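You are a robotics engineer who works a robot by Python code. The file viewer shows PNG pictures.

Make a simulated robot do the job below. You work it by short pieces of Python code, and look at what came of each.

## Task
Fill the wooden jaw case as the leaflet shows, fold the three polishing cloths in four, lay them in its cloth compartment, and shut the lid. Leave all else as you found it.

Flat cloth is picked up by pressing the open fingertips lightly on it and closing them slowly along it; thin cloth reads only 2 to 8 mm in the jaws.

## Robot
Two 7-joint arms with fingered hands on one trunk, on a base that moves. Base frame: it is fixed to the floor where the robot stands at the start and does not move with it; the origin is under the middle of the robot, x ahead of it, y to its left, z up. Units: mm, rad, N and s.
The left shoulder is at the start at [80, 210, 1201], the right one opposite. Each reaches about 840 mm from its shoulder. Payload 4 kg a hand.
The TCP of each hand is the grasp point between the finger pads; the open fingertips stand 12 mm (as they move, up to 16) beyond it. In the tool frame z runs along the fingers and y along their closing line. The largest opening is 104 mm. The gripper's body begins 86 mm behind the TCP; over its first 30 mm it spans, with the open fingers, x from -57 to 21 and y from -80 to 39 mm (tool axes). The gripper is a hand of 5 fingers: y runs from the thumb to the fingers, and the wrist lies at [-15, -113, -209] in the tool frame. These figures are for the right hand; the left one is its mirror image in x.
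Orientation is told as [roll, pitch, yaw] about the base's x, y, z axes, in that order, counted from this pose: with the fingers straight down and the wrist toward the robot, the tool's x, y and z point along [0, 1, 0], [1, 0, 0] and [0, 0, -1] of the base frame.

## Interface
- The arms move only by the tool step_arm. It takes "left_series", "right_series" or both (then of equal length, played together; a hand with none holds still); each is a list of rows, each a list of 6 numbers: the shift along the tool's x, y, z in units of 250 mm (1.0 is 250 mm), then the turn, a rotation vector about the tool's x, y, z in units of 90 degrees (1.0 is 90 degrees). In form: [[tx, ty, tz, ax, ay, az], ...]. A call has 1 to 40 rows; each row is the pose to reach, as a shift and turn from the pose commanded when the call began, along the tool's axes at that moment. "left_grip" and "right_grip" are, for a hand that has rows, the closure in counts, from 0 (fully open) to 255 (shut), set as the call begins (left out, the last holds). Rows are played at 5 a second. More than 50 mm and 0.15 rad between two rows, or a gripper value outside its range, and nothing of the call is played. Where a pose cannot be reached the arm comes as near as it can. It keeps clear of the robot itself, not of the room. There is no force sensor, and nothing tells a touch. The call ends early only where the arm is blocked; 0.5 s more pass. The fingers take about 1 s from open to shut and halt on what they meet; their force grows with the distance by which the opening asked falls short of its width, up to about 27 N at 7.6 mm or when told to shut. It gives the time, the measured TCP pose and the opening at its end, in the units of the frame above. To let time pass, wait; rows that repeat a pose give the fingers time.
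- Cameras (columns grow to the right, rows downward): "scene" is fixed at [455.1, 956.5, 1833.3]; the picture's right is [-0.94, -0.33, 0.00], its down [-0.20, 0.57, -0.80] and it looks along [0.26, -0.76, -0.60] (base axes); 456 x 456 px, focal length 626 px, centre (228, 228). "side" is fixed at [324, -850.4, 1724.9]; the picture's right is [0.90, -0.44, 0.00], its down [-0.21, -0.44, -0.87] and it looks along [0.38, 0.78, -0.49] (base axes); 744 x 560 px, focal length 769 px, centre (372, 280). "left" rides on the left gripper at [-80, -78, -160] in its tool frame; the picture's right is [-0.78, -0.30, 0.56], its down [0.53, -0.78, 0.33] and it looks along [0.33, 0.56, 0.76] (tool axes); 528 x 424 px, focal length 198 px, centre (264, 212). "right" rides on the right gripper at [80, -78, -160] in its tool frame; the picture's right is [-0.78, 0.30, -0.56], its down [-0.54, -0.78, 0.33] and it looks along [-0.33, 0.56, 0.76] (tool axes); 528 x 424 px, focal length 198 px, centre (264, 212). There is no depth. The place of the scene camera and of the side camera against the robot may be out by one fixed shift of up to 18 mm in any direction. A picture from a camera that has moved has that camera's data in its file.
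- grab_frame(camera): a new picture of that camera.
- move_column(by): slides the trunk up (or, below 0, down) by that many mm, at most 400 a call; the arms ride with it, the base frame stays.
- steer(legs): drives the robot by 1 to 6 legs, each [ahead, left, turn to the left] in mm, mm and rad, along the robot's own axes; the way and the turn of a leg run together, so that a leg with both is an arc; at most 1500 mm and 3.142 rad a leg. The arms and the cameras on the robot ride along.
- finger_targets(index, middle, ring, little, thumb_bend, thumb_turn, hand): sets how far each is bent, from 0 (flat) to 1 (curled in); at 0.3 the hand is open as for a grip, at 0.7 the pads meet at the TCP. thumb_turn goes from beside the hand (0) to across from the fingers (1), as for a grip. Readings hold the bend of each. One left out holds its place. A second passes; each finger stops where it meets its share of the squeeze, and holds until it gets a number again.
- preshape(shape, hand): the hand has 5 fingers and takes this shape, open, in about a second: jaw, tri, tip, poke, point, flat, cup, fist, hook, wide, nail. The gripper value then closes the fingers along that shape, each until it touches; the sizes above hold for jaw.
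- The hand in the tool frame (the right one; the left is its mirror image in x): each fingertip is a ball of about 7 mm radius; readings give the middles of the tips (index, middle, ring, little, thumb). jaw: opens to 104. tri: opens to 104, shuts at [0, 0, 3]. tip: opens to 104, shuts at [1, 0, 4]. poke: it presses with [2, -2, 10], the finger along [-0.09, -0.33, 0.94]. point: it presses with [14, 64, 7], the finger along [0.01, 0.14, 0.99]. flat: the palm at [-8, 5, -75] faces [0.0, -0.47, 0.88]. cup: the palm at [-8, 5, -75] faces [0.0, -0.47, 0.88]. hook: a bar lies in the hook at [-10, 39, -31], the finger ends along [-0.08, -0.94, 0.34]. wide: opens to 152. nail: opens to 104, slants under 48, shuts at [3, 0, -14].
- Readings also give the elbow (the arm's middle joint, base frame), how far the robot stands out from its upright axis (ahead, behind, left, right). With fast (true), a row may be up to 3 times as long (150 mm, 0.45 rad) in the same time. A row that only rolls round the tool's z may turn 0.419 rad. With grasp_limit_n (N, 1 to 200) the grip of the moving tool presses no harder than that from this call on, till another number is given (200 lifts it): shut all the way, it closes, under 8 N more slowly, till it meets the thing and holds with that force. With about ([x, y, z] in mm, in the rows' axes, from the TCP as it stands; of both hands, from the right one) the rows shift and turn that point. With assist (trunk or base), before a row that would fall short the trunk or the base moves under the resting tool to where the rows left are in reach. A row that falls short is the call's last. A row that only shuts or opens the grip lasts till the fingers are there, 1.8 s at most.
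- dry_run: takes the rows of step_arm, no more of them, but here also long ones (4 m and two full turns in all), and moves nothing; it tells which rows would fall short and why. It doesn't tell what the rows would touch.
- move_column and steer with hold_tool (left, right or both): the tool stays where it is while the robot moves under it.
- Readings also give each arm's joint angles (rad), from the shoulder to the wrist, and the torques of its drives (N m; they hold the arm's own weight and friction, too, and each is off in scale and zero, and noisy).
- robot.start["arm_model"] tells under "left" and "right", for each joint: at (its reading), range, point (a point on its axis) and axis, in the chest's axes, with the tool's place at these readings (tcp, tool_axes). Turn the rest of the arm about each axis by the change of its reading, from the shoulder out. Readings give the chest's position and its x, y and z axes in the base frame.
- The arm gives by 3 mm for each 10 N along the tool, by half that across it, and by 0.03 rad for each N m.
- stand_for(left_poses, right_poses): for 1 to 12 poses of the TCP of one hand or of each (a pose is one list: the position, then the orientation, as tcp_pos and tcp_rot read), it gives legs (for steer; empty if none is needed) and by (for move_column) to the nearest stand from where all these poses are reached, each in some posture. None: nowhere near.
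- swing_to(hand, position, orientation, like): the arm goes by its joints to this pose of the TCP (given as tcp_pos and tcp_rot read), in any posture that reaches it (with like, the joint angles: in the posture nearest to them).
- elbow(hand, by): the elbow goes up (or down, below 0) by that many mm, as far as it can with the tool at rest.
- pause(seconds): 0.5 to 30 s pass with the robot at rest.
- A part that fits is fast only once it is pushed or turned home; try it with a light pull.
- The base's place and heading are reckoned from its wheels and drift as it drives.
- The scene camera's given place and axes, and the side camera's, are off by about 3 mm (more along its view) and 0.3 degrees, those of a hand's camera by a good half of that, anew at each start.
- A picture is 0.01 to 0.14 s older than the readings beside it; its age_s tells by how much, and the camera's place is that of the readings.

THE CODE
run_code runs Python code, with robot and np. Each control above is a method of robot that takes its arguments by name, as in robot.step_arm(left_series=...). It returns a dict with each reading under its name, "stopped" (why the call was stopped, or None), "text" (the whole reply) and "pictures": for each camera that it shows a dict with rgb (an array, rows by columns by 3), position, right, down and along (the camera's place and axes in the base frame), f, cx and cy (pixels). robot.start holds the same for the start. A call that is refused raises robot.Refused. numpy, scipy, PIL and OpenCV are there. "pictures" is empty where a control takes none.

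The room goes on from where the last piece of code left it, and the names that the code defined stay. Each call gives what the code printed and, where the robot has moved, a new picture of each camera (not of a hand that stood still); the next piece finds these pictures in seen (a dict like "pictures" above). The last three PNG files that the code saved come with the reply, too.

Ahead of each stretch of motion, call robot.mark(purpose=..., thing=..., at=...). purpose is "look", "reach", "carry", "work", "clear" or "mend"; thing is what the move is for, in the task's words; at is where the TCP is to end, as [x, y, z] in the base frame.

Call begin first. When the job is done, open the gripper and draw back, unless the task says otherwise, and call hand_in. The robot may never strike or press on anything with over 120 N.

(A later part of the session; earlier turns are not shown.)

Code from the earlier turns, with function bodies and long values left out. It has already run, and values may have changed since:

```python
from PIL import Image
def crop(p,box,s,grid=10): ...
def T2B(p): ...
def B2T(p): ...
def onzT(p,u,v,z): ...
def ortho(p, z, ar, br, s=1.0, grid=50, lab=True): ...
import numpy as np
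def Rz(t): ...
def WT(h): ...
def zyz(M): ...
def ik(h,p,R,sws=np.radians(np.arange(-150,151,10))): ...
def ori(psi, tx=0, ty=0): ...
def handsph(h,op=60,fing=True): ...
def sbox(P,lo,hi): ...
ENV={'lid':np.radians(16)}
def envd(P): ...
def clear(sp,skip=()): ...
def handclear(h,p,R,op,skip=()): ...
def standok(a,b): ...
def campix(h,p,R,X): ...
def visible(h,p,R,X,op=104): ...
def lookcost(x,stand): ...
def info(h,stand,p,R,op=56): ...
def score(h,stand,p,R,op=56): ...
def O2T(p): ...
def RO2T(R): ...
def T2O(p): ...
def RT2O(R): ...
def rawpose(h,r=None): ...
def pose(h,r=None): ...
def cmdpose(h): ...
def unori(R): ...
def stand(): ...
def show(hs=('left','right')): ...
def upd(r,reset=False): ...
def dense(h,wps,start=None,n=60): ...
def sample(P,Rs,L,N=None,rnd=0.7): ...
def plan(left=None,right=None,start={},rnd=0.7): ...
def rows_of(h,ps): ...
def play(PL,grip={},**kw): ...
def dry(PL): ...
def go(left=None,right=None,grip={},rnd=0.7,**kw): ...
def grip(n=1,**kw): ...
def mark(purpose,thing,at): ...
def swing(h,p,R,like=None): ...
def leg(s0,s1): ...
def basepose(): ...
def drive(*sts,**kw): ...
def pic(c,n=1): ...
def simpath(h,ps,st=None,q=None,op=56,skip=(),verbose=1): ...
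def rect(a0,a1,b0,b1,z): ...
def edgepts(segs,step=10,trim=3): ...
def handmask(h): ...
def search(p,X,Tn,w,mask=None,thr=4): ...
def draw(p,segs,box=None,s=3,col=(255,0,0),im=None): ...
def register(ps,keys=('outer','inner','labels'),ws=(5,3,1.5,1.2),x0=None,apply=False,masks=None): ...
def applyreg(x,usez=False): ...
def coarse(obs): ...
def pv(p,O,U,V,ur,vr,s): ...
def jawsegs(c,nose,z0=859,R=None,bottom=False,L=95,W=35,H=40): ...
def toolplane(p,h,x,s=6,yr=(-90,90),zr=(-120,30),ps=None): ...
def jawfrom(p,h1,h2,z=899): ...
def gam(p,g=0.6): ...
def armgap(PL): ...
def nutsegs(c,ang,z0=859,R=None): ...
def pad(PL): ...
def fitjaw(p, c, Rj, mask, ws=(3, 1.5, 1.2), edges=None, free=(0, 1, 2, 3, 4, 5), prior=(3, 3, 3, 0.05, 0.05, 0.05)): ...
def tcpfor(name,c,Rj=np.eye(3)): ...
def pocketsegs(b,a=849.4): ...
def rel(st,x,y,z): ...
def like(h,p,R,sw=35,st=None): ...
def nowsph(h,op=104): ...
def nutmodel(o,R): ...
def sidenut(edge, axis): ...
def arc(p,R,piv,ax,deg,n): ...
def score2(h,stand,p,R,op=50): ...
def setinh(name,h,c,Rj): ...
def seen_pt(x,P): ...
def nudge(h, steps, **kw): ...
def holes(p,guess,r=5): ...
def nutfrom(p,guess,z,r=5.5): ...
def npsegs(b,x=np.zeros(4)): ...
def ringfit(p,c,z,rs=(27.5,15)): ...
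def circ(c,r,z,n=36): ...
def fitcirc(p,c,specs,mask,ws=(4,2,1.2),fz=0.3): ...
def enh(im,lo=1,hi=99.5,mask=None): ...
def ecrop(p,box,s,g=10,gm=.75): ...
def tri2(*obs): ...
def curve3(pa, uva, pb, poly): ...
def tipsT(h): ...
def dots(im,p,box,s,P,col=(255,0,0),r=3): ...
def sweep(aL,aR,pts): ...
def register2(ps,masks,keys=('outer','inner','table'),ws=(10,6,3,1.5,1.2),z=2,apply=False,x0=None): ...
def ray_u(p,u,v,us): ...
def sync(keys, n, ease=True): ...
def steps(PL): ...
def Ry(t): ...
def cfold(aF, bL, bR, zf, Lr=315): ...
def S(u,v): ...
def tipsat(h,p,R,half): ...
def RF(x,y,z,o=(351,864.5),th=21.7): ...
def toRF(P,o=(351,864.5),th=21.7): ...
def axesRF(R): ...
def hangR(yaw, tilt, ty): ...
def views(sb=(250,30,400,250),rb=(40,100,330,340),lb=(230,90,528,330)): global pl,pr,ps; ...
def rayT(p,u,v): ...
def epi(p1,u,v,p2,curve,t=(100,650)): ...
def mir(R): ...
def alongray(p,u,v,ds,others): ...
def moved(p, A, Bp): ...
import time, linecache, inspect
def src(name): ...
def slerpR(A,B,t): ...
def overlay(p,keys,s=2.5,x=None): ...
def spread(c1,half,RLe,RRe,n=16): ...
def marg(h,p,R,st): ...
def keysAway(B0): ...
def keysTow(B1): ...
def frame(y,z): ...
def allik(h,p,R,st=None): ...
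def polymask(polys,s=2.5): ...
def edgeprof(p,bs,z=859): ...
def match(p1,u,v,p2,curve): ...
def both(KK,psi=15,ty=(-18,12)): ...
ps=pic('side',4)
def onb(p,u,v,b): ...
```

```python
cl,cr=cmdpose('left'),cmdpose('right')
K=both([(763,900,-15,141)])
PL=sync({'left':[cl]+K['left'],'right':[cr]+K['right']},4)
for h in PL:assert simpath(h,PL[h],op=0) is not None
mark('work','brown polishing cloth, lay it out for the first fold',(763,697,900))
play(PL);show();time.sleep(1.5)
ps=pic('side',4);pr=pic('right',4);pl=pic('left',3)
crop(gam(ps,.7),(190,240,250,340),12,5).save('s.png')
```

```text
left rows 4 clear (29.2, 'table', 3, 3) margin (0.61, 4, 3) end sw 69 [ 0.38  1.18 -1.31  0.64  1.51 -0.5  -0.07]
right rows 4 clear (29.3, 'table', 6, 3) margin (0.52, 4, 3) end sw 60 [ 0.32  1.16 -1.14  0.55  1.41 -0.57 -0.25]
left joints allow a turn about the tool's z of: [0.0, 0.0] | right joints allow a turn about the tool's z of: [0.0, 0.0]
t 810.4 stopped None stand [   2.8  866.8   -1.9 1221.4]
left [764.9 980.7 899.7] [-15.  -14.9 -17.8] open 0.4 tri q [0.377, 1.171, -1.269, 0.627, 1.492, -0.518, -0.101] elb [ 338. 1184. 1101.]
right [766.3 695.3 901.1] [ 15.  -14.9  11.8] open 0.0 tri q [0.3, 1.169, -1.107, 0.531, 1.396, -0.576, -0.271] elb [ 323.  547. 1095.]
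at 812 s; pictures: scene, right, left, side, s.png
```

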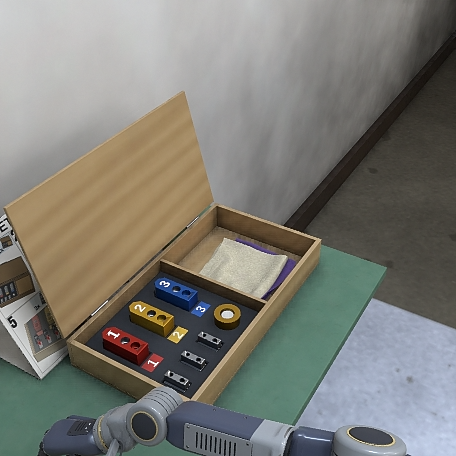

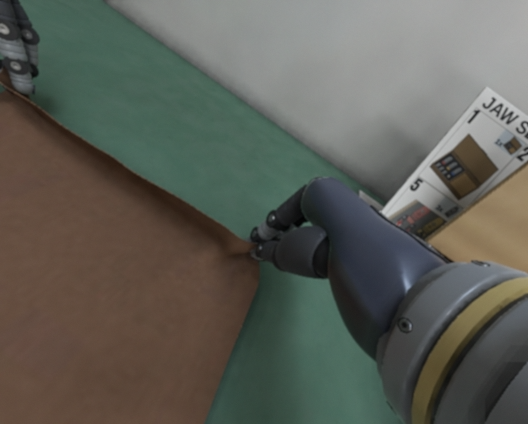

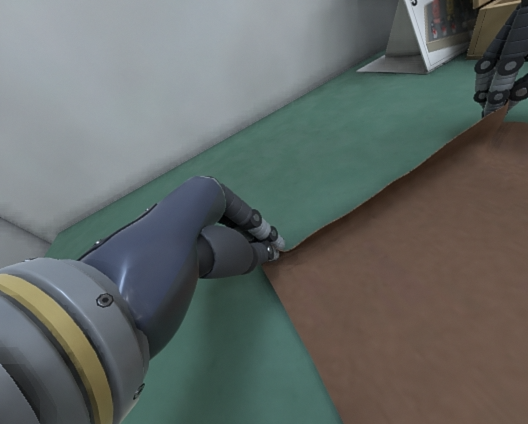

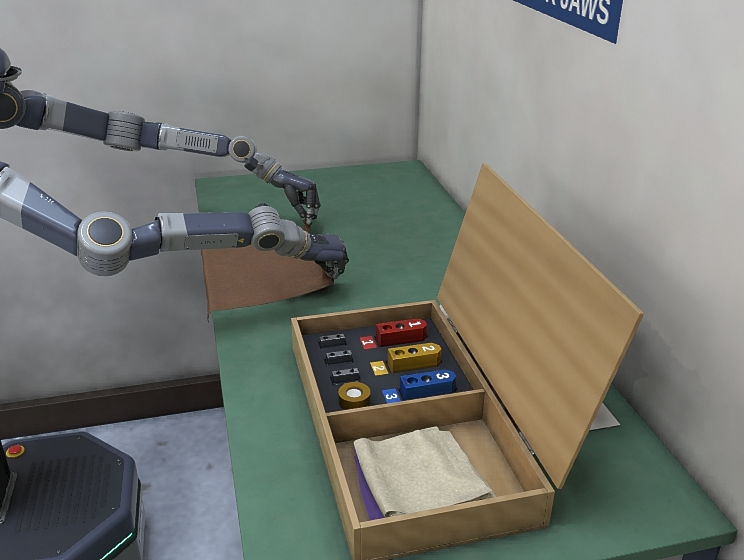

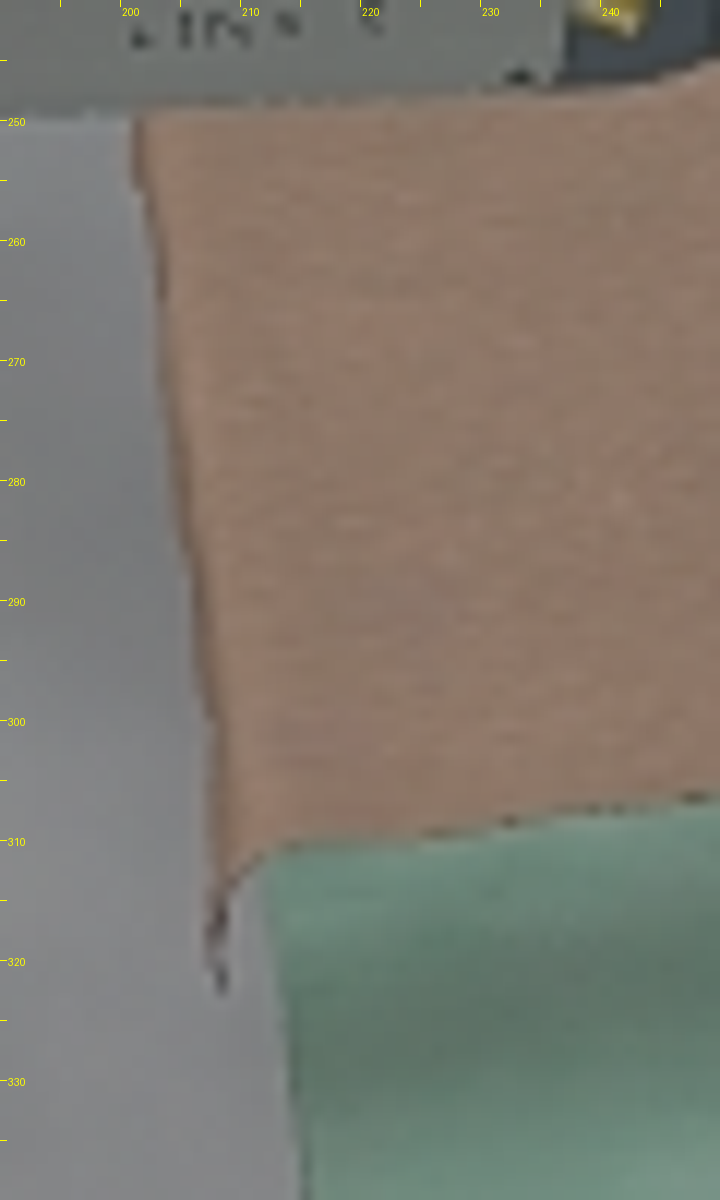

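```python
cl,cr=cmdpose('left'),cmdpose('right');print(cl[0],cr[0])
bc=837
KK=[(728,948,-15,142),(662,984,-17,142),(587,977,-22,142),(517,938,-31,143),(466,886,-42,143)]
K=both(KK,psi=15,ty=(-15,10))
PL=sync({'left':[cl]+K['left'],'right':[cr]+K['right']},18)
steps(PL);print(armgap(PL))
for h in PL:simpath(h,PL[h],op=0,verbose=2)
dry(PL)
```

```text
[763. 979. 900.] [763. 697. 900.]
left max mm 27.2 max rad 0.052
right max mm 27.2 max rad 0.052
[210, 208, 205, 202, 201, 201, 201, 201, 202, 202, 203, 203, 203, 203, 202, 201, 200, 198]
0 [759. 979. 908.] [-15. -15. -18.] 69 [ 0.41  1.18 -1.32  0.7   1.44 -0.51  0.  ] (37.1, 'table', 3)
1 [753. 979. 918.] [-15. -15. -17.] 69 [ 0.44  1.19 -1.33  0.77  1.36 -0.53  0.09] (47.0, 'table', 3)
2 [745. 979. 929.] [-15. -15. -16.] 69 [ 0.48  1.19 -1.34  0.85  1.28 -0.56  0.18] (58.6, 'table', 6)
3 [734. 979. 942.] [-15. -15. -15.] 69 [ 0.52  1.2  -1.35  0.95  1.19 -0.59  0.27] (71.3, 'table', 6)
4 [719. 979. 956.] [-15. -15. -15.] 69 [ 0.58  1.2  -1.36  1.07  1.11 -0.63  0.37] (85.0, 'table', 6)
5 [699. 979. 969.] [-15. -16. -15.] 69 [ 0.64  1.2  -1.38  1.2   1.04 -0.66  0.47] (98.3, 'table', 6)
6 [676. 979. 980.] [-15. -17. -15.] 69 [ 0.72  1.2  -1.4   1.34  0.96 -0.7   0.57] (109.1, 'table', 6)
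7 [651. 979. 986.] [-15. -18. -15.] 66 [ 0.78  1.15 -1.39  1.47  0.87 -0.74  0.63] (112.1, 'wall2', 35)
8 [625. 979. 986.] [-15. -20. -15.] 63 [ 0.86  1.08 -1.4   1.61  0.76 -0.77  0.69] (105.4, 'wall2', 35)
9 [599. 979. 981.] [-15. -21. -15.] 60 [ 0.94  1.   -1.44  1.72  0.65 -0.78  0.73] (101.8, 'wall2', 35)
10 [573. 979. 971.] [-15. -24. -15.] 57 [ 1.04  0.91 -1.51  1.83  0.52 -0.76  0.77] (100.0, 'table', 6)
11 [549. 980. 959.] [-15. -27. -15.] 51 [ 1.18  0.78 -1.6   1.91  0.38 -0.72  0.75] (87.7, 'table', 6)
12 [527. 980. 946.] [-15. -30. -15.] 45 [ 1.35  0.66 -1.74  1.97  0.27 -0.66  0.7 ] (73.8, 'table', 6)
13 [509. 980. 932.] [-15. -32. -15.] 42 [ 1.54  0.6  -1.94  1.99  0.13 -0.55  0.73] (59.5, 'table', 6)
14 [495. 980. 918.] [-15. -35. -15.] 39 [ 1.74  0.56 -2.14  1.99 -0.02 -0.43  0.79] (46.5, 'table', 6)
15 [483. 980. 906.] [-15. -38. -15.] 39 [ 1.86  0.57 -2.3   1.97 -0.29 -0.33  1.01] (38.1, 'table', 6)
jump at 16 [-0.03  0.07 -0.08 -0.03 -0.51  0.    0.54]
16 [473. 980. 895.] [-15. -40. -15.] 45 [ 1.84  0.65 -2.38  1.94 -0.8  -0.32  1.55] (31.5, 'table', 3)
17 [466. 980. 886.] [-15. -42. -15.] 48 [ 1.84  0.68 -2.45  1.92 -1.13 -0.36  1.88] (28.6, 'table', 3)
left rows 18 clear (28.6, 'table', 3, 17) margin (0.0, 1, 15) end sw 48 [ 1.84  0.68 -2.45  1.92 -1.13 -0.36  1.88]
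0 [759. 697. 908.] [ 15. -15.  12.] 60 [ 0.35  1.16 -1.14  0.62  1.35 -0.58 -0.19] (37.2, 'table', 6)
1 [753. 696. 918.] [ 15. -15.  11.] 60 [ 0.38  1.16 -1.15  0.69  1.28 -0.61 -0.11] (47.0, 'table', 6)
2 [745. 696. 929.] [ 15. -15.  11.] 60 [ 0.42  1.16 -1.16  0.78  1.22 -0.64 -0.04] (58.5, 'table', 6)
3 [734. 695. 942.] [ 15. -15.  10.] 60 [ 0.47  1.16 -1.18  0.88  1.15 -0.67  0.05] (71.3, 'table', 6)
4 [719. 695. 956.] [ 15. -15.  10.] 60 [ 0.53  1.15 -1.19  1.    1.09 -0.71  0.13] (84.9, 'table', 6)
5 [699. 695. 969.] [ 15. -16.  10.] 60 [ 0.6   1.14 -1.21  1.14  1.03 -0.75  0.22] (98.2, 'table', 6)
6 [676. 695. 980.] [ 15. -17.  10.] 60 [ 0.68  1.12 -1.24  1.28  0.97 -0.78  0.3 ] (109.1, 'table', 6)
7 [651. 695. 986.] [ 15. -18.  10.] 60 [ 0.76  1.1  -1.28  1.42  0.91 -0.8   0.38] (115.0, 'table', 6)
8 [625. 695. 986.] [ 15. -20.  10.] 57 [ 0.84  1.03 -1.29  1.55  0.83 -0.82  0.42] (114.8, 'table', 6)
9 [599. 695. 981.] [ 15. -21.  10.] 54 [ 0.93  0.94 -1.32  1.67  0.74 -0.82  0.43] (109.4, 'table', 6)
10 [573. 695. 971.] [ 15. -24.  10.] 51 [ 1.04  0.85 -1.39  1.78  0.66 -0.79  0.44] (99.9, 'table', 6)
11 [549. 694. 959.] [ 15. -27.  10.] 48 [ 1.19  0.75 -1.51  1.86  0.57 -0.72  0.43] (87.6, 'table', 6)
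12 [527. 694. 946.] [ 15. -30.  10.] 45 [ 1.36  0.66 -1.66  1.92  0.49 -0.64  0.39] (73.7, 'table', 6)
13 [509. 694. 932.] [ 15. -32.  10.] 42 [ 1.56  0.6  -1.83  1.95  0.44 -0.53  0.33] (59.3, 'table', 6)
14 [495. 694. 918.] [ 15. -35.  10.] 42 [ 1.73  0.59 -2.02  1.95  0.37 -0.39  0.34] (46.3, 'table', 6)
15 [483. 694. 906.] [ 15. -38.  10.] 42 [ 1.87  0.59 -2.17  1.93  0.29 -0.26  0.37] (38.0, 'table', 6)
jump at 16 [ 0.01  0.07 -0.1  -0.02 -0.59  0.1   0.62]
16 [473. 694. 895.] [ 15. -40.  10.] 48 [ 1.88  0.66 -2.27  1.91 -0.3  -0.16  0.99] (32.2, 'table', 3)
jump at 17 [-0.03  0.06 -0.07 -0.02 -0.81 -0.02  0.84]
17 [466. 694. 886.] [ 15. -42.  10.] 54 [ 1.85  0.72 -2.34  1.89 -1.11 -0.19  1.83] (29.2, 'table', 3)
right rows 18 clear (29.2, 'table', 3, 17) margin (-0.01, 1, 16) end sw 54 [ 1.85  0.72 -2.34  1.89 -1.11 -0.19  1.83]
['every row is in reach']
at 812 s; pictures: scene, side
```

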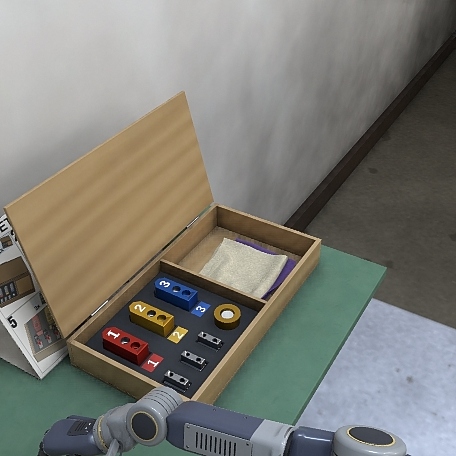

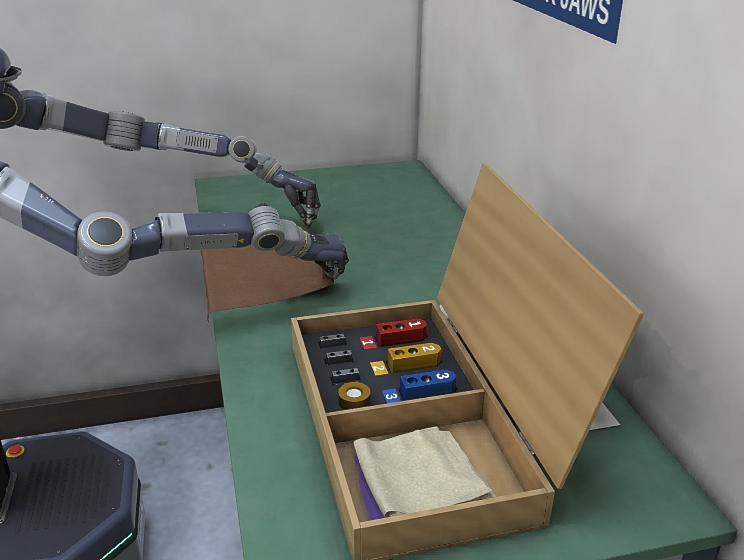

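```python
KK=[(728,948,-15,142,15),(662,984,-15,142,16),(587,977,-15,142,18),(517,938,-15,143,20),(467,884,-15,143,22)]
K={'left':[((a,bc+h_,z),ori(-ps_,tx,-13)) for a,z,tx,h_,ps_ in KK],'right':[((a,bc-h_,z),ori(ps_,tx,10)) for a,z,tx,h_,ps_ in KK]}
PL=sync({'left':[cl]+K['left'],'right':[cr]+K['right']},18)
steps(PL);print(armgap(PL))
for h in PL:simpath(h,PL[h],op=0)
```

```text
left max mm 27.2 max rad 0.023
right max mm 27.2 max rad 0.012
[209, 206, 202, 197, 196, 198, 199, 201, 204, 208, 211, 215, 219, 222, 225, 227, 229, 230]
left rows 18 clear (23.8, 'table', 3, 17) margin (0.57, 3, 17) end sw 75 [ 1.28  1.05 -2.    1.96  0.45 -0.58  0.89]
right rows 18 clear (24.0, 'table', 3, 17) margin (0.45, 1, 17) end sw 60 [ 1.42  0.86 -1.84  1.91  0.78 -0.68  0.26]
at 812 s; pictures: none, as the robot has not moved
```

```python
mark('work','brown polishing cloth, first fold',(467,694,884))
play(PL);show();time.sleep(1.5)
ps=pic('side',4);pr=pic('right',4);pl=pic('left',3)
ecrop(ps,(160,200,320,350),7).save('s.png')
Image.fromarray(gam(pr,.7)['rgb']).resize((1320,1060),Image.BICUBIC).save('r.png')
Image.fromarray(gam(pl,.7)['rgb']).resize((1320,1060),Image.BICUBIC).save('l.png')
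```

```text
left joints allow a turn about the tool's z of: [5.585, -1.571] | right joints allow a turn about the tool's z of: [1.745, -0.349]
t 816.0 stopped None stand [   0.9  866.2   -1.9 1221.6]
left [466.4 982.6 882.5] [-21.7 -14.6 -12.9] open 0.4 tri q [1.33, 0.96, -1.948, 1.957, 0.524, -0.63, 0.719] elb [ 134. 1319. 1057.]
right [469.  693.9 884.3] [ 22.  -15.1   9.9] open 0.0 tri q [1.405, 0.829, -1.806, 1.897, 0.787, -0.702, 0.234] elb [  81.  427. 1020.]
at 817 s; pictures: scene, right, left, side, s.png, r.png, l.png
```

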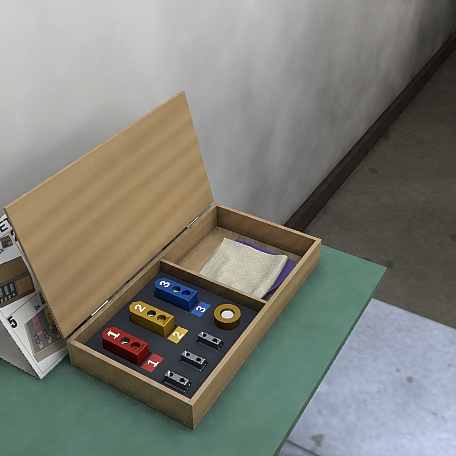

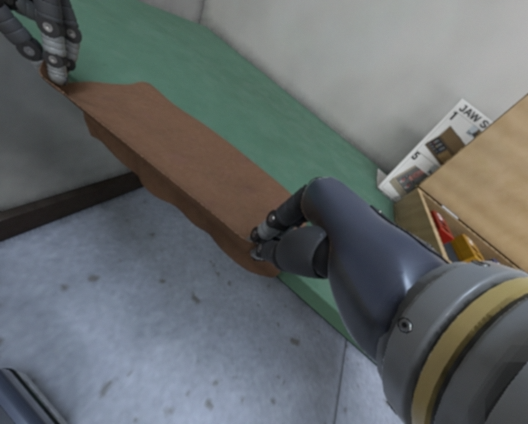

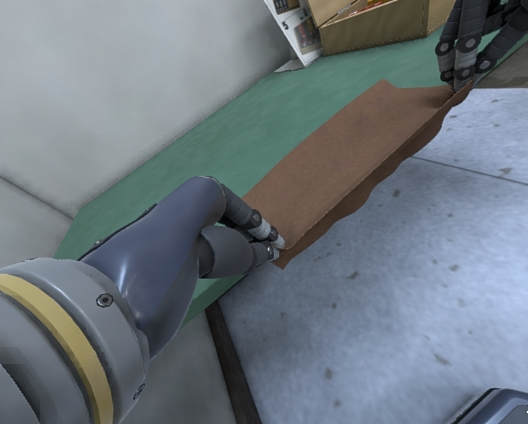

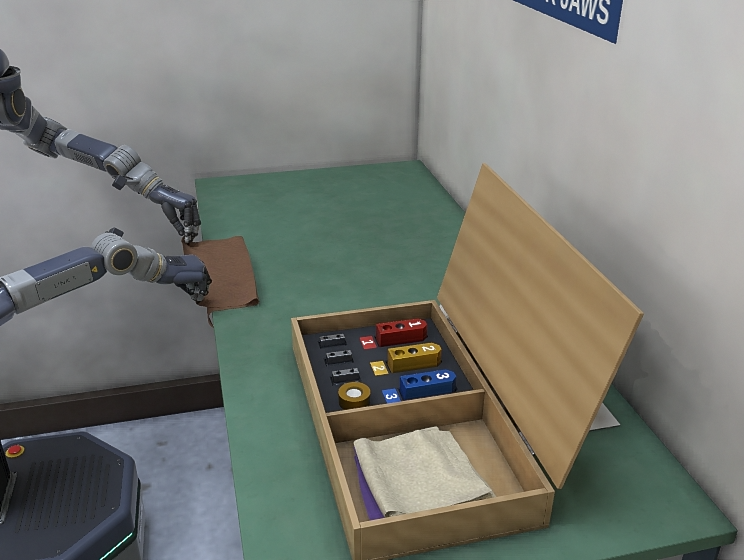

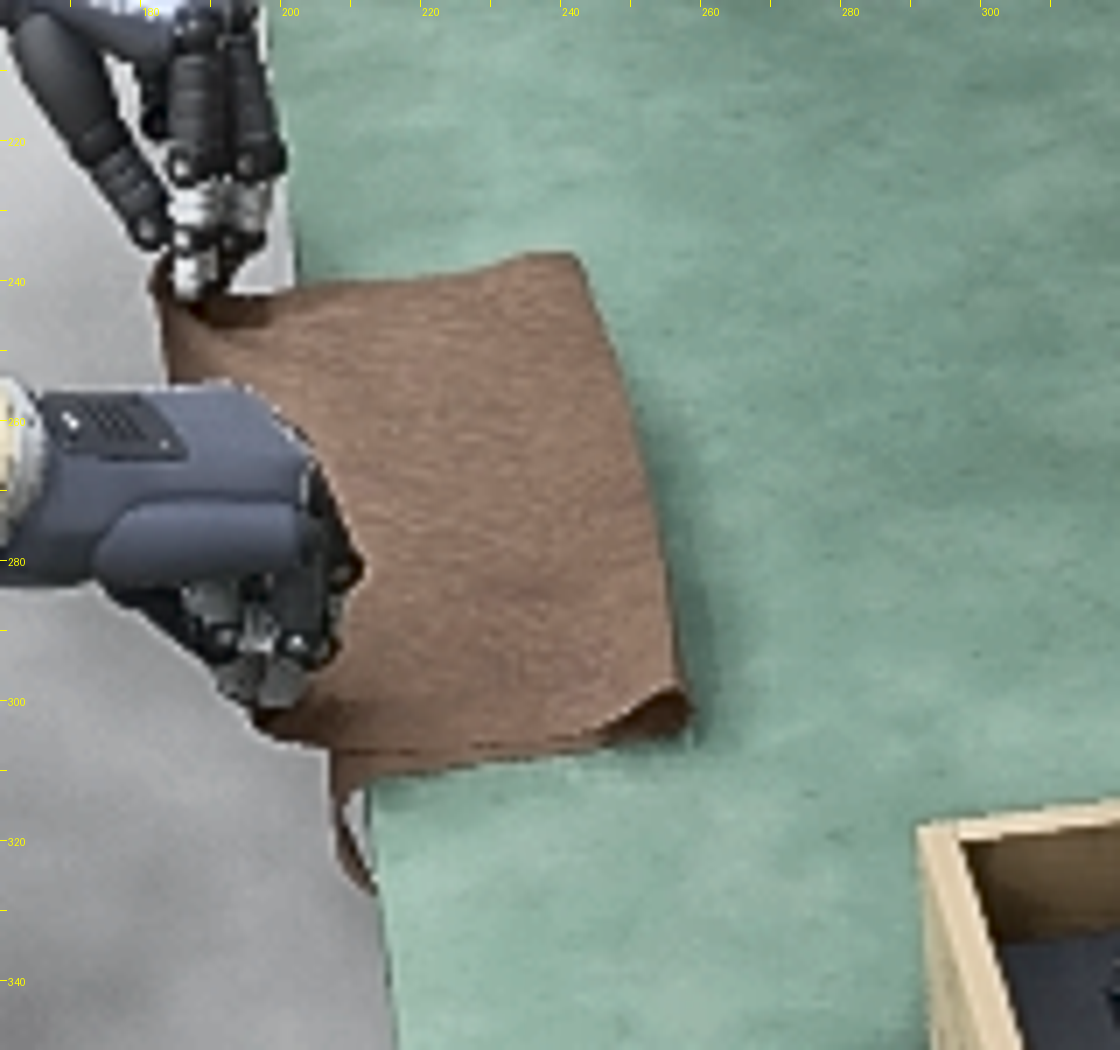

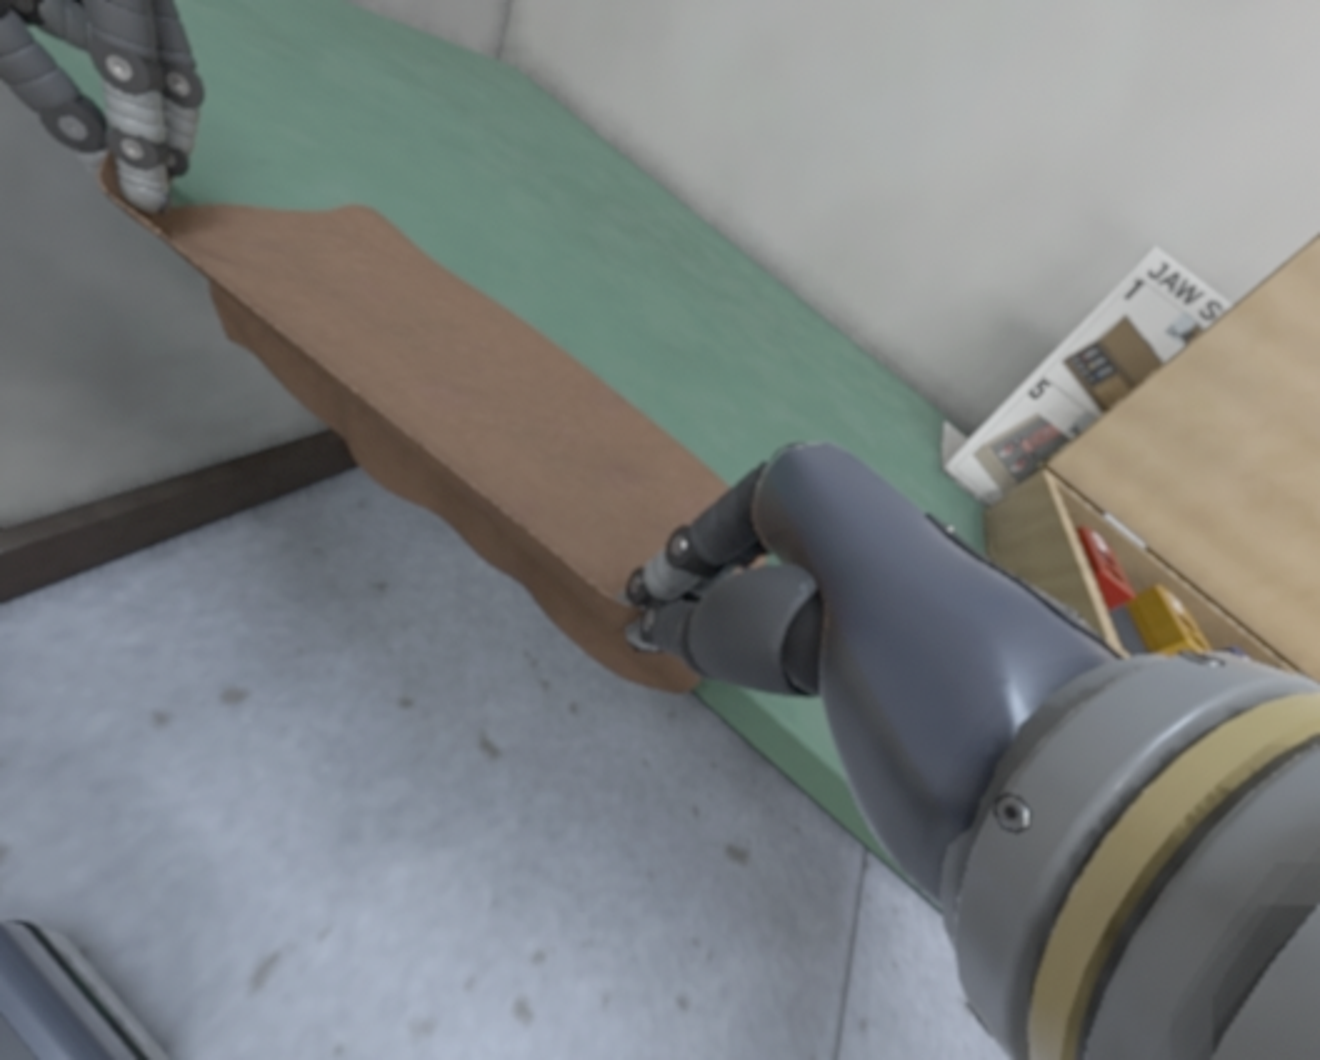

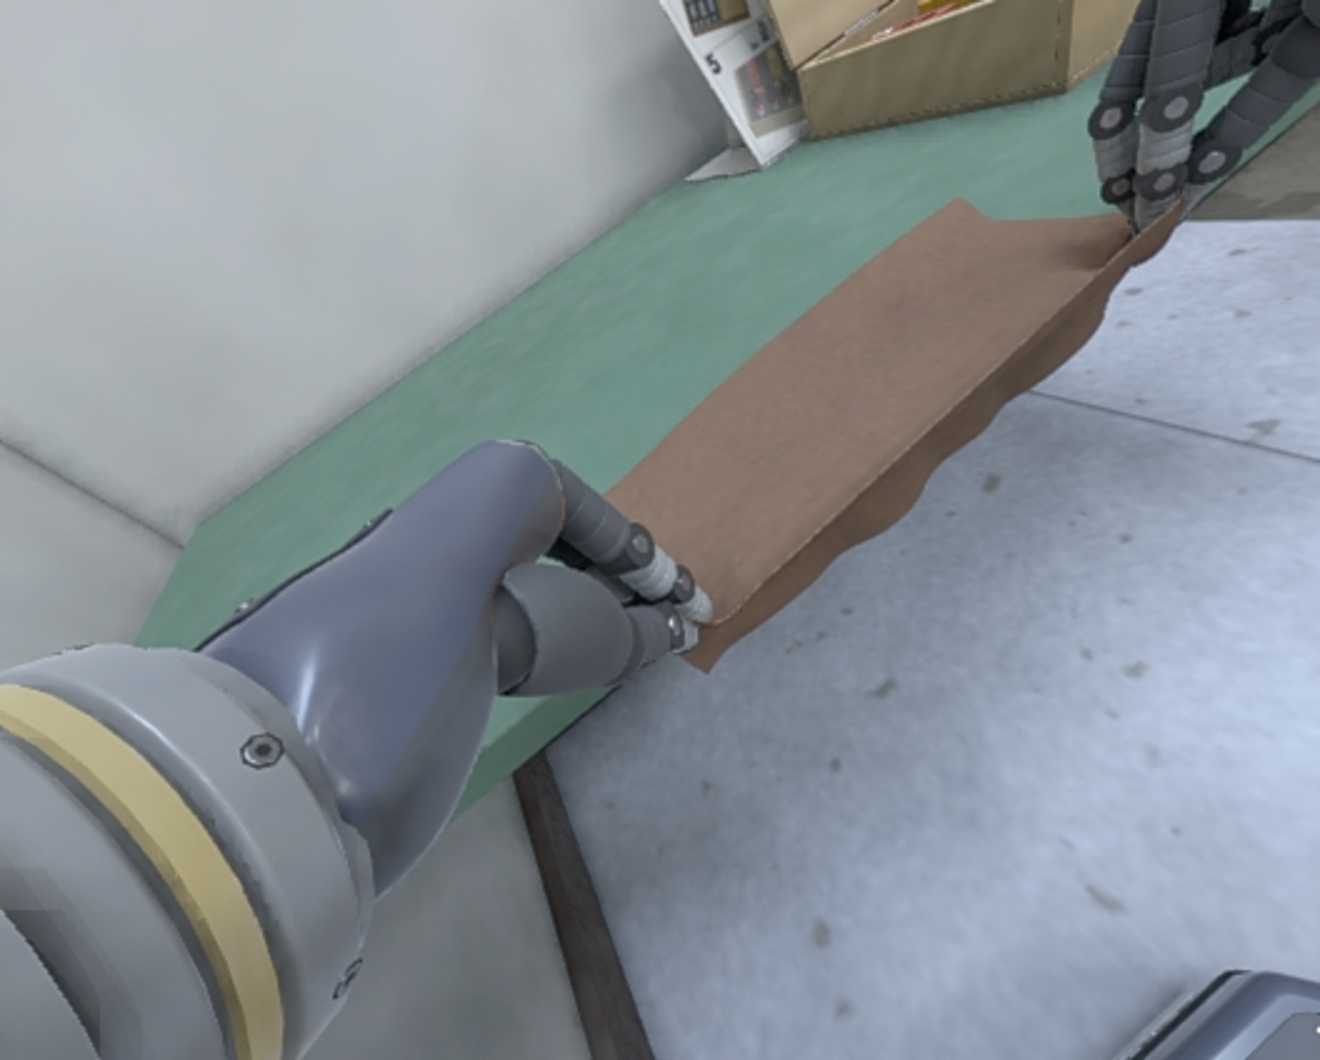

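```python
print('A',tri2((pl,283,268.5),(pr,92,135)))
print('B',tri2((pr,279,275),(ps,213.5,327.5)))
print('loop top left',tri2((pr,143,82.5),(ps,238,236)))
print('loop top right',tri2((pl,384,79),(ps,255.5,298)))
print('extreme',[onzT(ps,u,v,867).round(0) for u,v in[(243,239),(250,262),(255,282),(259,303)]])
ecrop(pr,(20,30,180,160),8).save('r.png');ecrop(pl,(230,180,340,290),10).save('l.png')
ortho(ps,865,(430,680),(620,1040),3).save('s.png')
```

```text
[499.5 985.4 793.3] miss [0.6, 0.6]
A [499.535 985.383 793.343]
[501.7 650.2 833.2] miss [2.1, 2.1]
B [501.729 650.235 833.194]
[ 587.8 1002.5  866.6] miss [2.8, 2.8]
loop top left [ 587.843 1002.506  866.58 ]
[593.1 669.4 878.4] miss [1.8, 1.8]
loop top right [593.131 669.445 878.433]
extreme [array([599., 988., 867.]), array([602., 861., 867.]), array([603., 762., 867.]), array([601., 669., 867.])]
at 817 s; pictures: r.png, l.png, s.png
```

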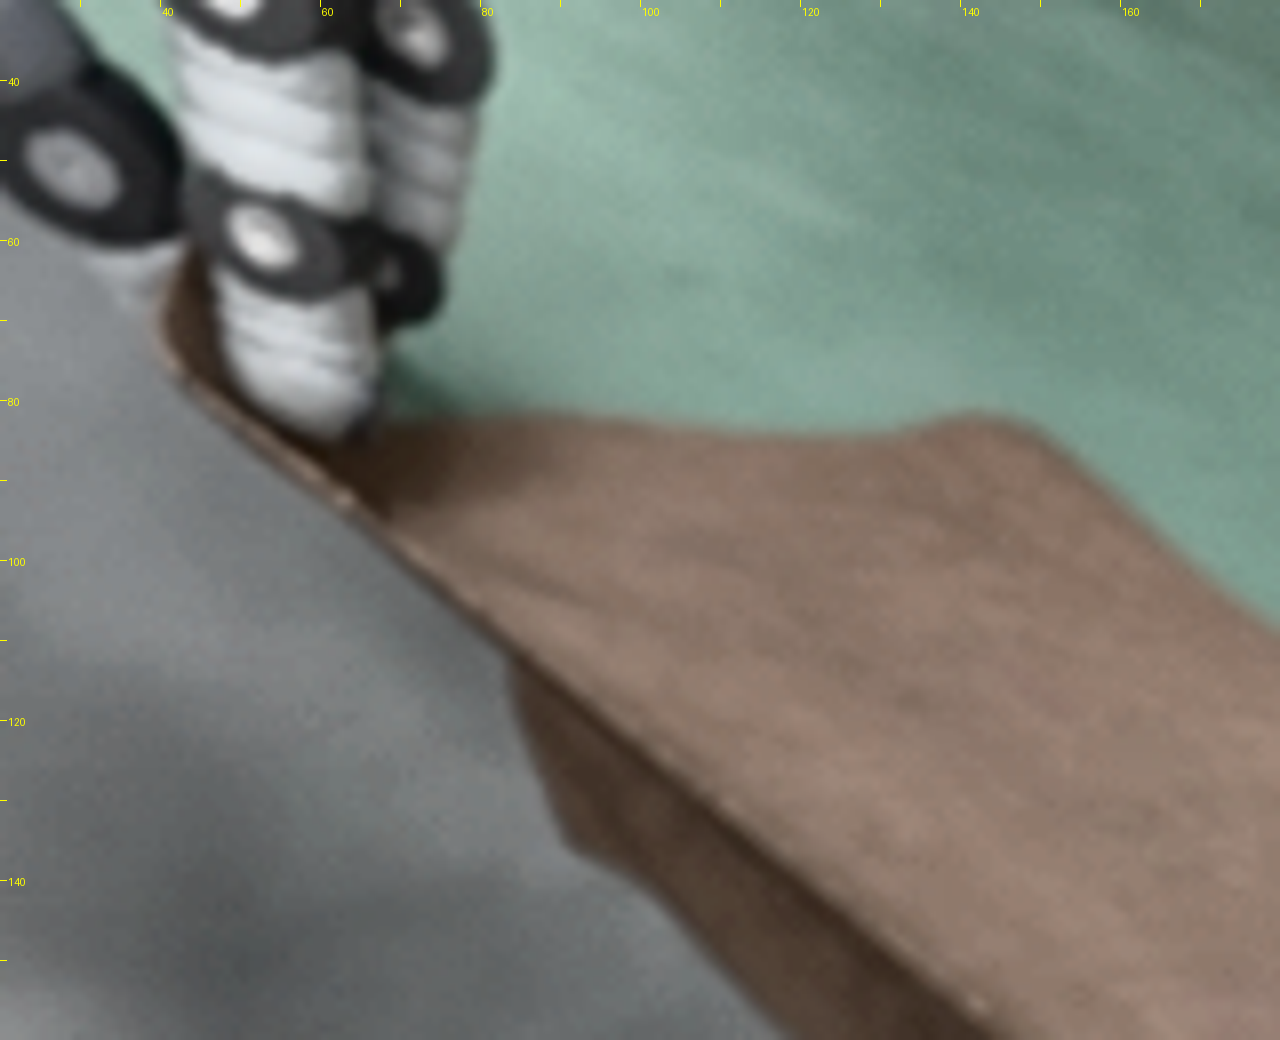

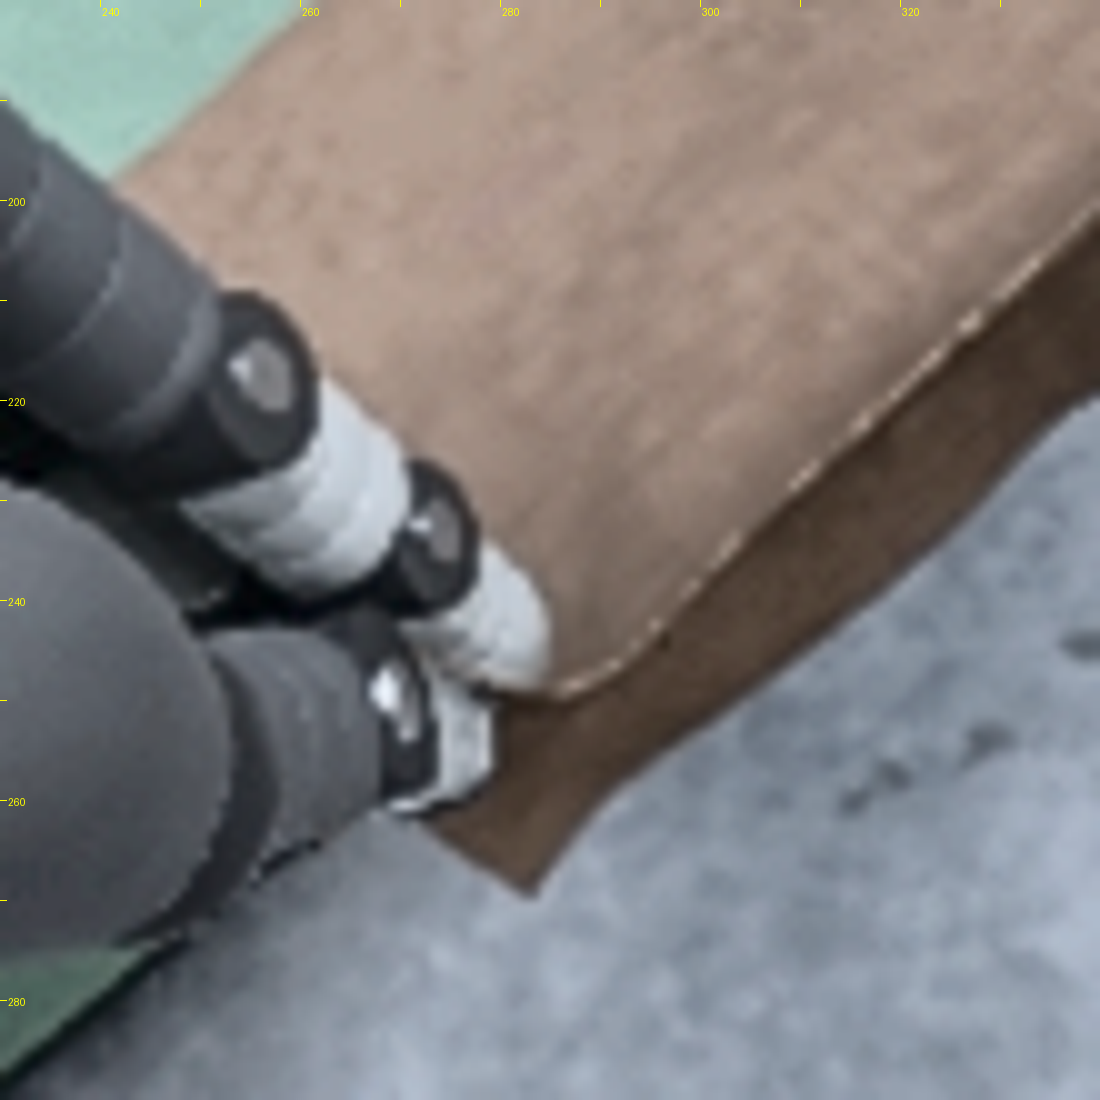

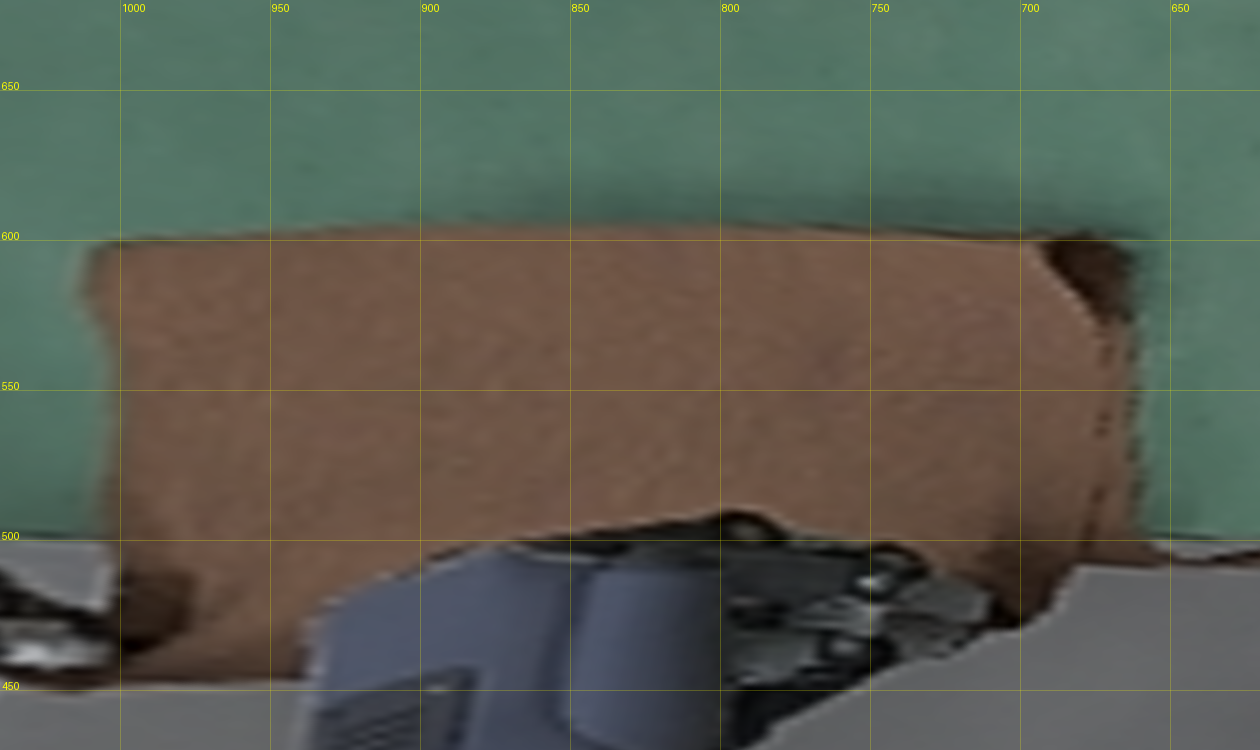

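```python
def ona(p,u,v,a):
    o,d=rayT(p,u,v);o=B2T(o);d=B2T(T2B(o)+d)-o
    return o+d*(a-o[0])/d[0]
print(B2T(np.array(pl['position'])),B2T(np.array(pr['position'])))
for a in(490,497):
    print(a,'L',[ona(pl,x/2.5,y/2.5,a).round(0)[1:].tolist() for x,y in[(708,672),(760,620),(840,555),(900,520),(945,462),(990,428),(1040,382),(1095,335),(1130,268),(1160,255)]])
    print(a,'R',[ona(pr,x/2.5,y/2.5,a).round(0)[1:].tolist() for x,y in[(230,338),(290,392),(345,440),(390,492),(440,515),(490,565),(520,585),(600,660),(685,692)]])
print('table bottom edge',ona(pl,550/2.5,745/2.5,500.3),ona(pl,460/2.5,818/2.5,500.3),ona(pr,780/2.5,770/2.5,500.3),'top',ona(pl,490/2.5,735/2.5,500.3),ona(pr,780/2.5,720/2.5,500.3))
cl_=[(283,268.5),(304,248),(336,222),(360,208),(378,185),(396,171),(416,153),(438,134),(452,107),(464,102)]
cr_=[(92,135),(116,157),(138,176),(156,197),(176,206),(196,226),(208,234),(240,264),(274,277)]
for u,v in cl_:print((u,v),match(pl,u,v,pr,cr_))
```

```text
[ 339.761  982.409 1032.2  ] [ 340.502  700.689 1031.6  ]
490 L [[985.0, 806.0], [947.0, 811.0], [891.0, 810.0], [849.0, 798.0], [813.0, 813.0], [778.0, 810.0], [739.0, 813.0], [695.0, 814.0], [673.0, 840.0], [647.0, 832.0]]
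490 R [[967.0, 808.0], [920.0, 808.0], [878.0, 809.0], [843.0, 801.0], [809.0, 817.0], [772.0, 813.0], [753.0, 818.0], [697.0, 816.0], [657.0, 842.0]]
497 L [[985.0, 795.0], [945.0, 801.0], [887.0, 799.0], [843.0, 787.0], [805.0, 803.0], [769.0, 800.0], [728.0, 803.0], [682.0, 803.0], [659.0, 831.0], [632.0, 823.0]]
497 R [[980.0, 798.0], [931.0, 798.0], [887.0, 799.0], [850.0, 791.0], [814.0, 806.0], [776.0, 803.0], [755.0, 808.0], [696.0, 806.0], [655.0, 833.0]]
table bottom edge [ 500.3   1068.222  829.806] [ 500.3   1121.972  830.78 ] [500.3   595.034 832.854] top [ 500.3   1078.623  862.47 ] [500.3   616.859 859.636]
(283, 268.5) [array([598., 987., 644.]), array([671., 989., 534.])]
(304, 248) [array([613., 918., 631.])]
(336, 222) [array([537., 863., 740.])]
(360, 208) ('min', np.float64(1.6), array([493., 847., 795.]))
(378, 185) [array([487., 816., 816.])]
(396, 171) [array([470., 806., 841.])]
(416, 153) [array([457., 792., 861.])]
(438, 134) [array([445., 781., 879.]), array([456., 759., 863.]), array([458., 756., 860.])]
(452, 107) [array([498., 657., 830.])]
(464, 102) [array([478., 674., 848.])]
at 817 s; pictures: none, as the robot has not moved
```

```python
def oriB(yaw,tilt,pitch):
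    yaw,tilt,pitch=np.radians([yaw,tilt,pitch])
    z=np.array([np.sin(yaw)*np.cos(pitch),-np.cos(yaw)*np.cos(pitch),-np.sin(pitch)]);y0=np.array([np.cos(yaw),np.sin(yaw),0]);x0=np.cross(y0,z)
    return frame(y0*np.cos(tilt)+x0*np.sin(tilt),z)
def tclear(h,p,R,op):
    s=handsph(h,op);s=np.vstack([s,[*WT(h),52]]);d=sbox(np.array(p)+s[:,:3]@R.T,[500.3,-116,830],[1200,1440,859])-s[:,3];return round(float(d.min()),1),int(d.argmin())
def best(h,p,R,st):
    Rs=Rz(np.radians(st[2]));o=np.array([st[0],st[1],st[3]]);so=ik(h,Rs.T@(np.array(p,float)-o),Rs.T@R,np.radians(np.arange(20,101,10)))
    so=[s for s in so if s[2][1]>.3 and s[2][2]<0 and s[2][5]<0]
    if not so:return -1,None
    s=max(so,key=lambda s:min(s[0],-s[2][5]));return round(min(s[0],-s[2][5]),2),s[2].round(2)
st0=stand()
for da,db,dz in[(0,0,0),(0,0,70),(-60,0,0),(-60,60,0),(-100,60,-50)]:
    st=(st0[0]+da,st0[1]+db,st0[2],st0[3]+dz);res=[]
    for yaw in(10,20,30):
        for tilt in(10,20,30):
            for pitch in(0,12,24,36):
                R=oriB(yaw,tilt,pitch);c1=tclear('left',(490,978,816),R,40);c2=tclear('left',(484,978,818),R,0);m,q=best('left',(488,978,817),R,st)
                if c1[0]>2 and c2[0]>1:res.append((m,(yaw,tilt,pitch),c1,c2,q))
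    res.sort(key=lambda r:-r[0]);print((da,db,dz),'right',best('right',(590,975,869),ori(0,0,3),st))
    for r in res[:4]:print('   ',r)
```

```text
(0, 0, 0) right (np.float64(0.88), array([-0.19,  1.24, -1.54,  0.92,  0.68, -1.11,  1.31]))
    (np.float64(0.36), (10, 30, 0), (3.8, 14), (2.8, 0), array([ 1.51,  0.62, -2.  ,  1.3 ,  2.4 , -0.52,  0.02]))
    (np.float64(0.29), (20, 30, 0), (8.4, 14), (2.8, 0), array([ 1.41,  0.8 , -2.28,  1.4 , -2.51, -0.31, -1.06]))
    (np.float64(0.26), (20, 20, 0), (4.6, 14), (1.9, 0), array([ 1.4 ,  0.76, -2.3 ,  1.34, -2.42, -0.45, -1.3 ]))
    (np.float64(0.23), (30, 20, 12), (6.3, 2), (1.4, 2), array([ 1.61,  0.67, -2.33,  1.58, -1.24, -0.23, -2.7 ]))
(0, 0, 70) right (np.float64(0.72), array([-0.49,  0.82, -0.45,  0.75, -0.14, -1.04,  0.91]))
    (np.float64(0.48), (10, 30, 0), (3.8, 14), (2.8, 0), array([ 1.39,  0.44, -1.78,  0.98,  2.39, -0.7 , -0.18]))
    (np.float64(0.33), (30, 10, 0), (3.3, 0), (1.2, 1), array([ 1.45,  0.44, -2.24,  0.98, -2.52, -0.7 , -1.51]))
    (np.float64(0.3), (20, 20, 0), (4.6, 14), (1.9, 0), array([ 1.28,  0.61, -2.24,  1.01, -2.56, -0.63, -1.18]))
    (np.float64(0.29), (30, 20, 0), (8.2, 0), (2.0, 0), array([ 1.51,  0.48, -2.27,  1.09, -2.5 , -0.54, -1.39]))
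(-60, 0, 0) right (np.float64(0.5), array([-0.5 ,  1.06, -0.39,  0.54, -0.06, -1.04,  0.79]))
    (np.float64(0.74), (10, 30, 0), (3.8, 14), (2.8, 0), array([ 1.13,  0.37, -1.24,  1.1 ,  1.83, -0.78,  0.27]))
    (np.float64(0.48), (30, 10, 0), (3.3, 0), (1.2, 1), array([ 1.3 ,  0.56, -2.05,  1.18, -2.34, -0.48, -1.6 ]))
    (np.float64(0.47), (20, 20, 0), (4.6, 14), (1.9, 0), array([ 1.39,  0.31, -1.57,  1.17,  2.15, -0.53, -0.12]))
    (np.float64(0.47), (20, 30, 0), (8.4, 14), (2.8, 0), array([ 1.4 ,  0.32, -1.56,  1.23,  1.85, -0.53,  0.32]))
(-60, 60, 0) right (np.float64(0.75), array([-0.34,  0.93, -0.42,  0.79, -0.01, -1.12,  0.68]))
    (np.float64(0.6), (10, 30, 0), (3.8, 14), (2.8, 0), array([ 1.05,  0.35, -1.33,  1.14,  1.86, -0.6 ,  0.3 ]))
    (np.float64(0.52), (30, 10, 0), (3.3, 0), (1.2, 1), array([ 1.06,  0.56, -2.05,  1.18, -1.9 , -0.56, -1.96]))
    (np.float64(0.44), (20, 20, 0), (4.6, 14), (1.9, 0), array([ 0.97,  0.76, -2.12,  1.19, -1.97, -0.46, -1.56]))
    (np.float64(0.44), (30, 20, 0), (8.2, 0), (2.0, 0), array([ 1.01,  0.68, -2.13,  1.26, -1.57, -0.53, -2.01]))
(-100, 60, -50) right (np.float64(0.55), array([-0.36,  1.13, -0.38,  0.58,  0.04, -1.1 ,  0.61]))
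    (np.float64(0.71), (10, 30, 0), (3.8, 14), (2.8, 0), array([ 0.71,  0.35, -0.85,  1.18,  1.54, -0.71,  0.56]))
    (np.float64(0.54), (30, 10, 0), (3.3, 0), (1.2, 1), array([ 0.92,  0.73, -1.99,  1.27, -1.56, -0.54, -2.13]))
    (np.float64(0.49), (30, 20, 0), (8.2, 0), (2.0, 0), array([ 0.87,  0.86, -2.08,  1.34, -1.25, -0.53, -2.13]))
    (np.float64(0.45), (30, 30, 12), (11.9, 14), (3.4, 0), array([ 1.01,  0.39, -1.47,  1.5 ,  0.28, -0.45,  2.  ]))
at 817 s; pictures: none, as the robot has not moved
```

```python
cl,cr=cmdpose('left'),cmdpose('right')
PL=sync({'left':[cl,((448,978,867),ori(-23,-12,-13))],'right':[cr,((451,692,867),ori(23,-12,10))]},5)
for h in PL:assert simpath(h,PL[h],op=0) is not None
mark('work','brown polishing cloth, first fold, match the hems',(451,692,867))
play(PL);show();time.sleep(1.5)
ps=pic('side',4);pr=pic('right',4);pl=pic('left',3)
ecrop(ps,(160,200,320,350),7).save('s.png')
Image.fromarray(gam(pr,.7)['rgb']).resize((1320,1060),Image.BICUBIC).save('r.png')
Image.fromarray(gam(pl,.7)['rgb']).resize((1320,1060),Image.BICUBIC).save('l.png')
```

```text
left rows 5 clear (24.3, 'table', 3, 0) margin (0.53, 1, 4) end sw 69 [ 1.34  0.96 -2.    1.96  0.54 -0.63  0.7 ]
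right rows 5 clear (24.1, 'table', 3, 0) margin (0.41, 1, 4) end sw 57 [ 1.46  0.8  -1.85  1.9   0.82 -0.74  0.16]
left joints allow a turn about the tool's z of: [5.585, -1.571] | right joints allow a turn about the tool's z of: [1.745, -3.316]
t 818.9 stopped None stand [   0.7  866.2   -1.9 1221.6]
left [448.8 980.  866.2] [-22.9 -12.1 -12.7] open 0.4 tri q [1.34, 0.969, -2.002, 1.955, 0.538, -0.621, 0.7] elb [ 133. 1321. 1061.]
right [452.8 691.4 868.2] [ 23.  -12.4   9.7] open 0.0 tri q [1.44, 0.845, -1.868, 1.897, 0.81, -0.702, 0.204] elb [  72.  423. 1027.]
at 820 s; pictures: scene, right, left, side, s.png, r.png, l.png
```

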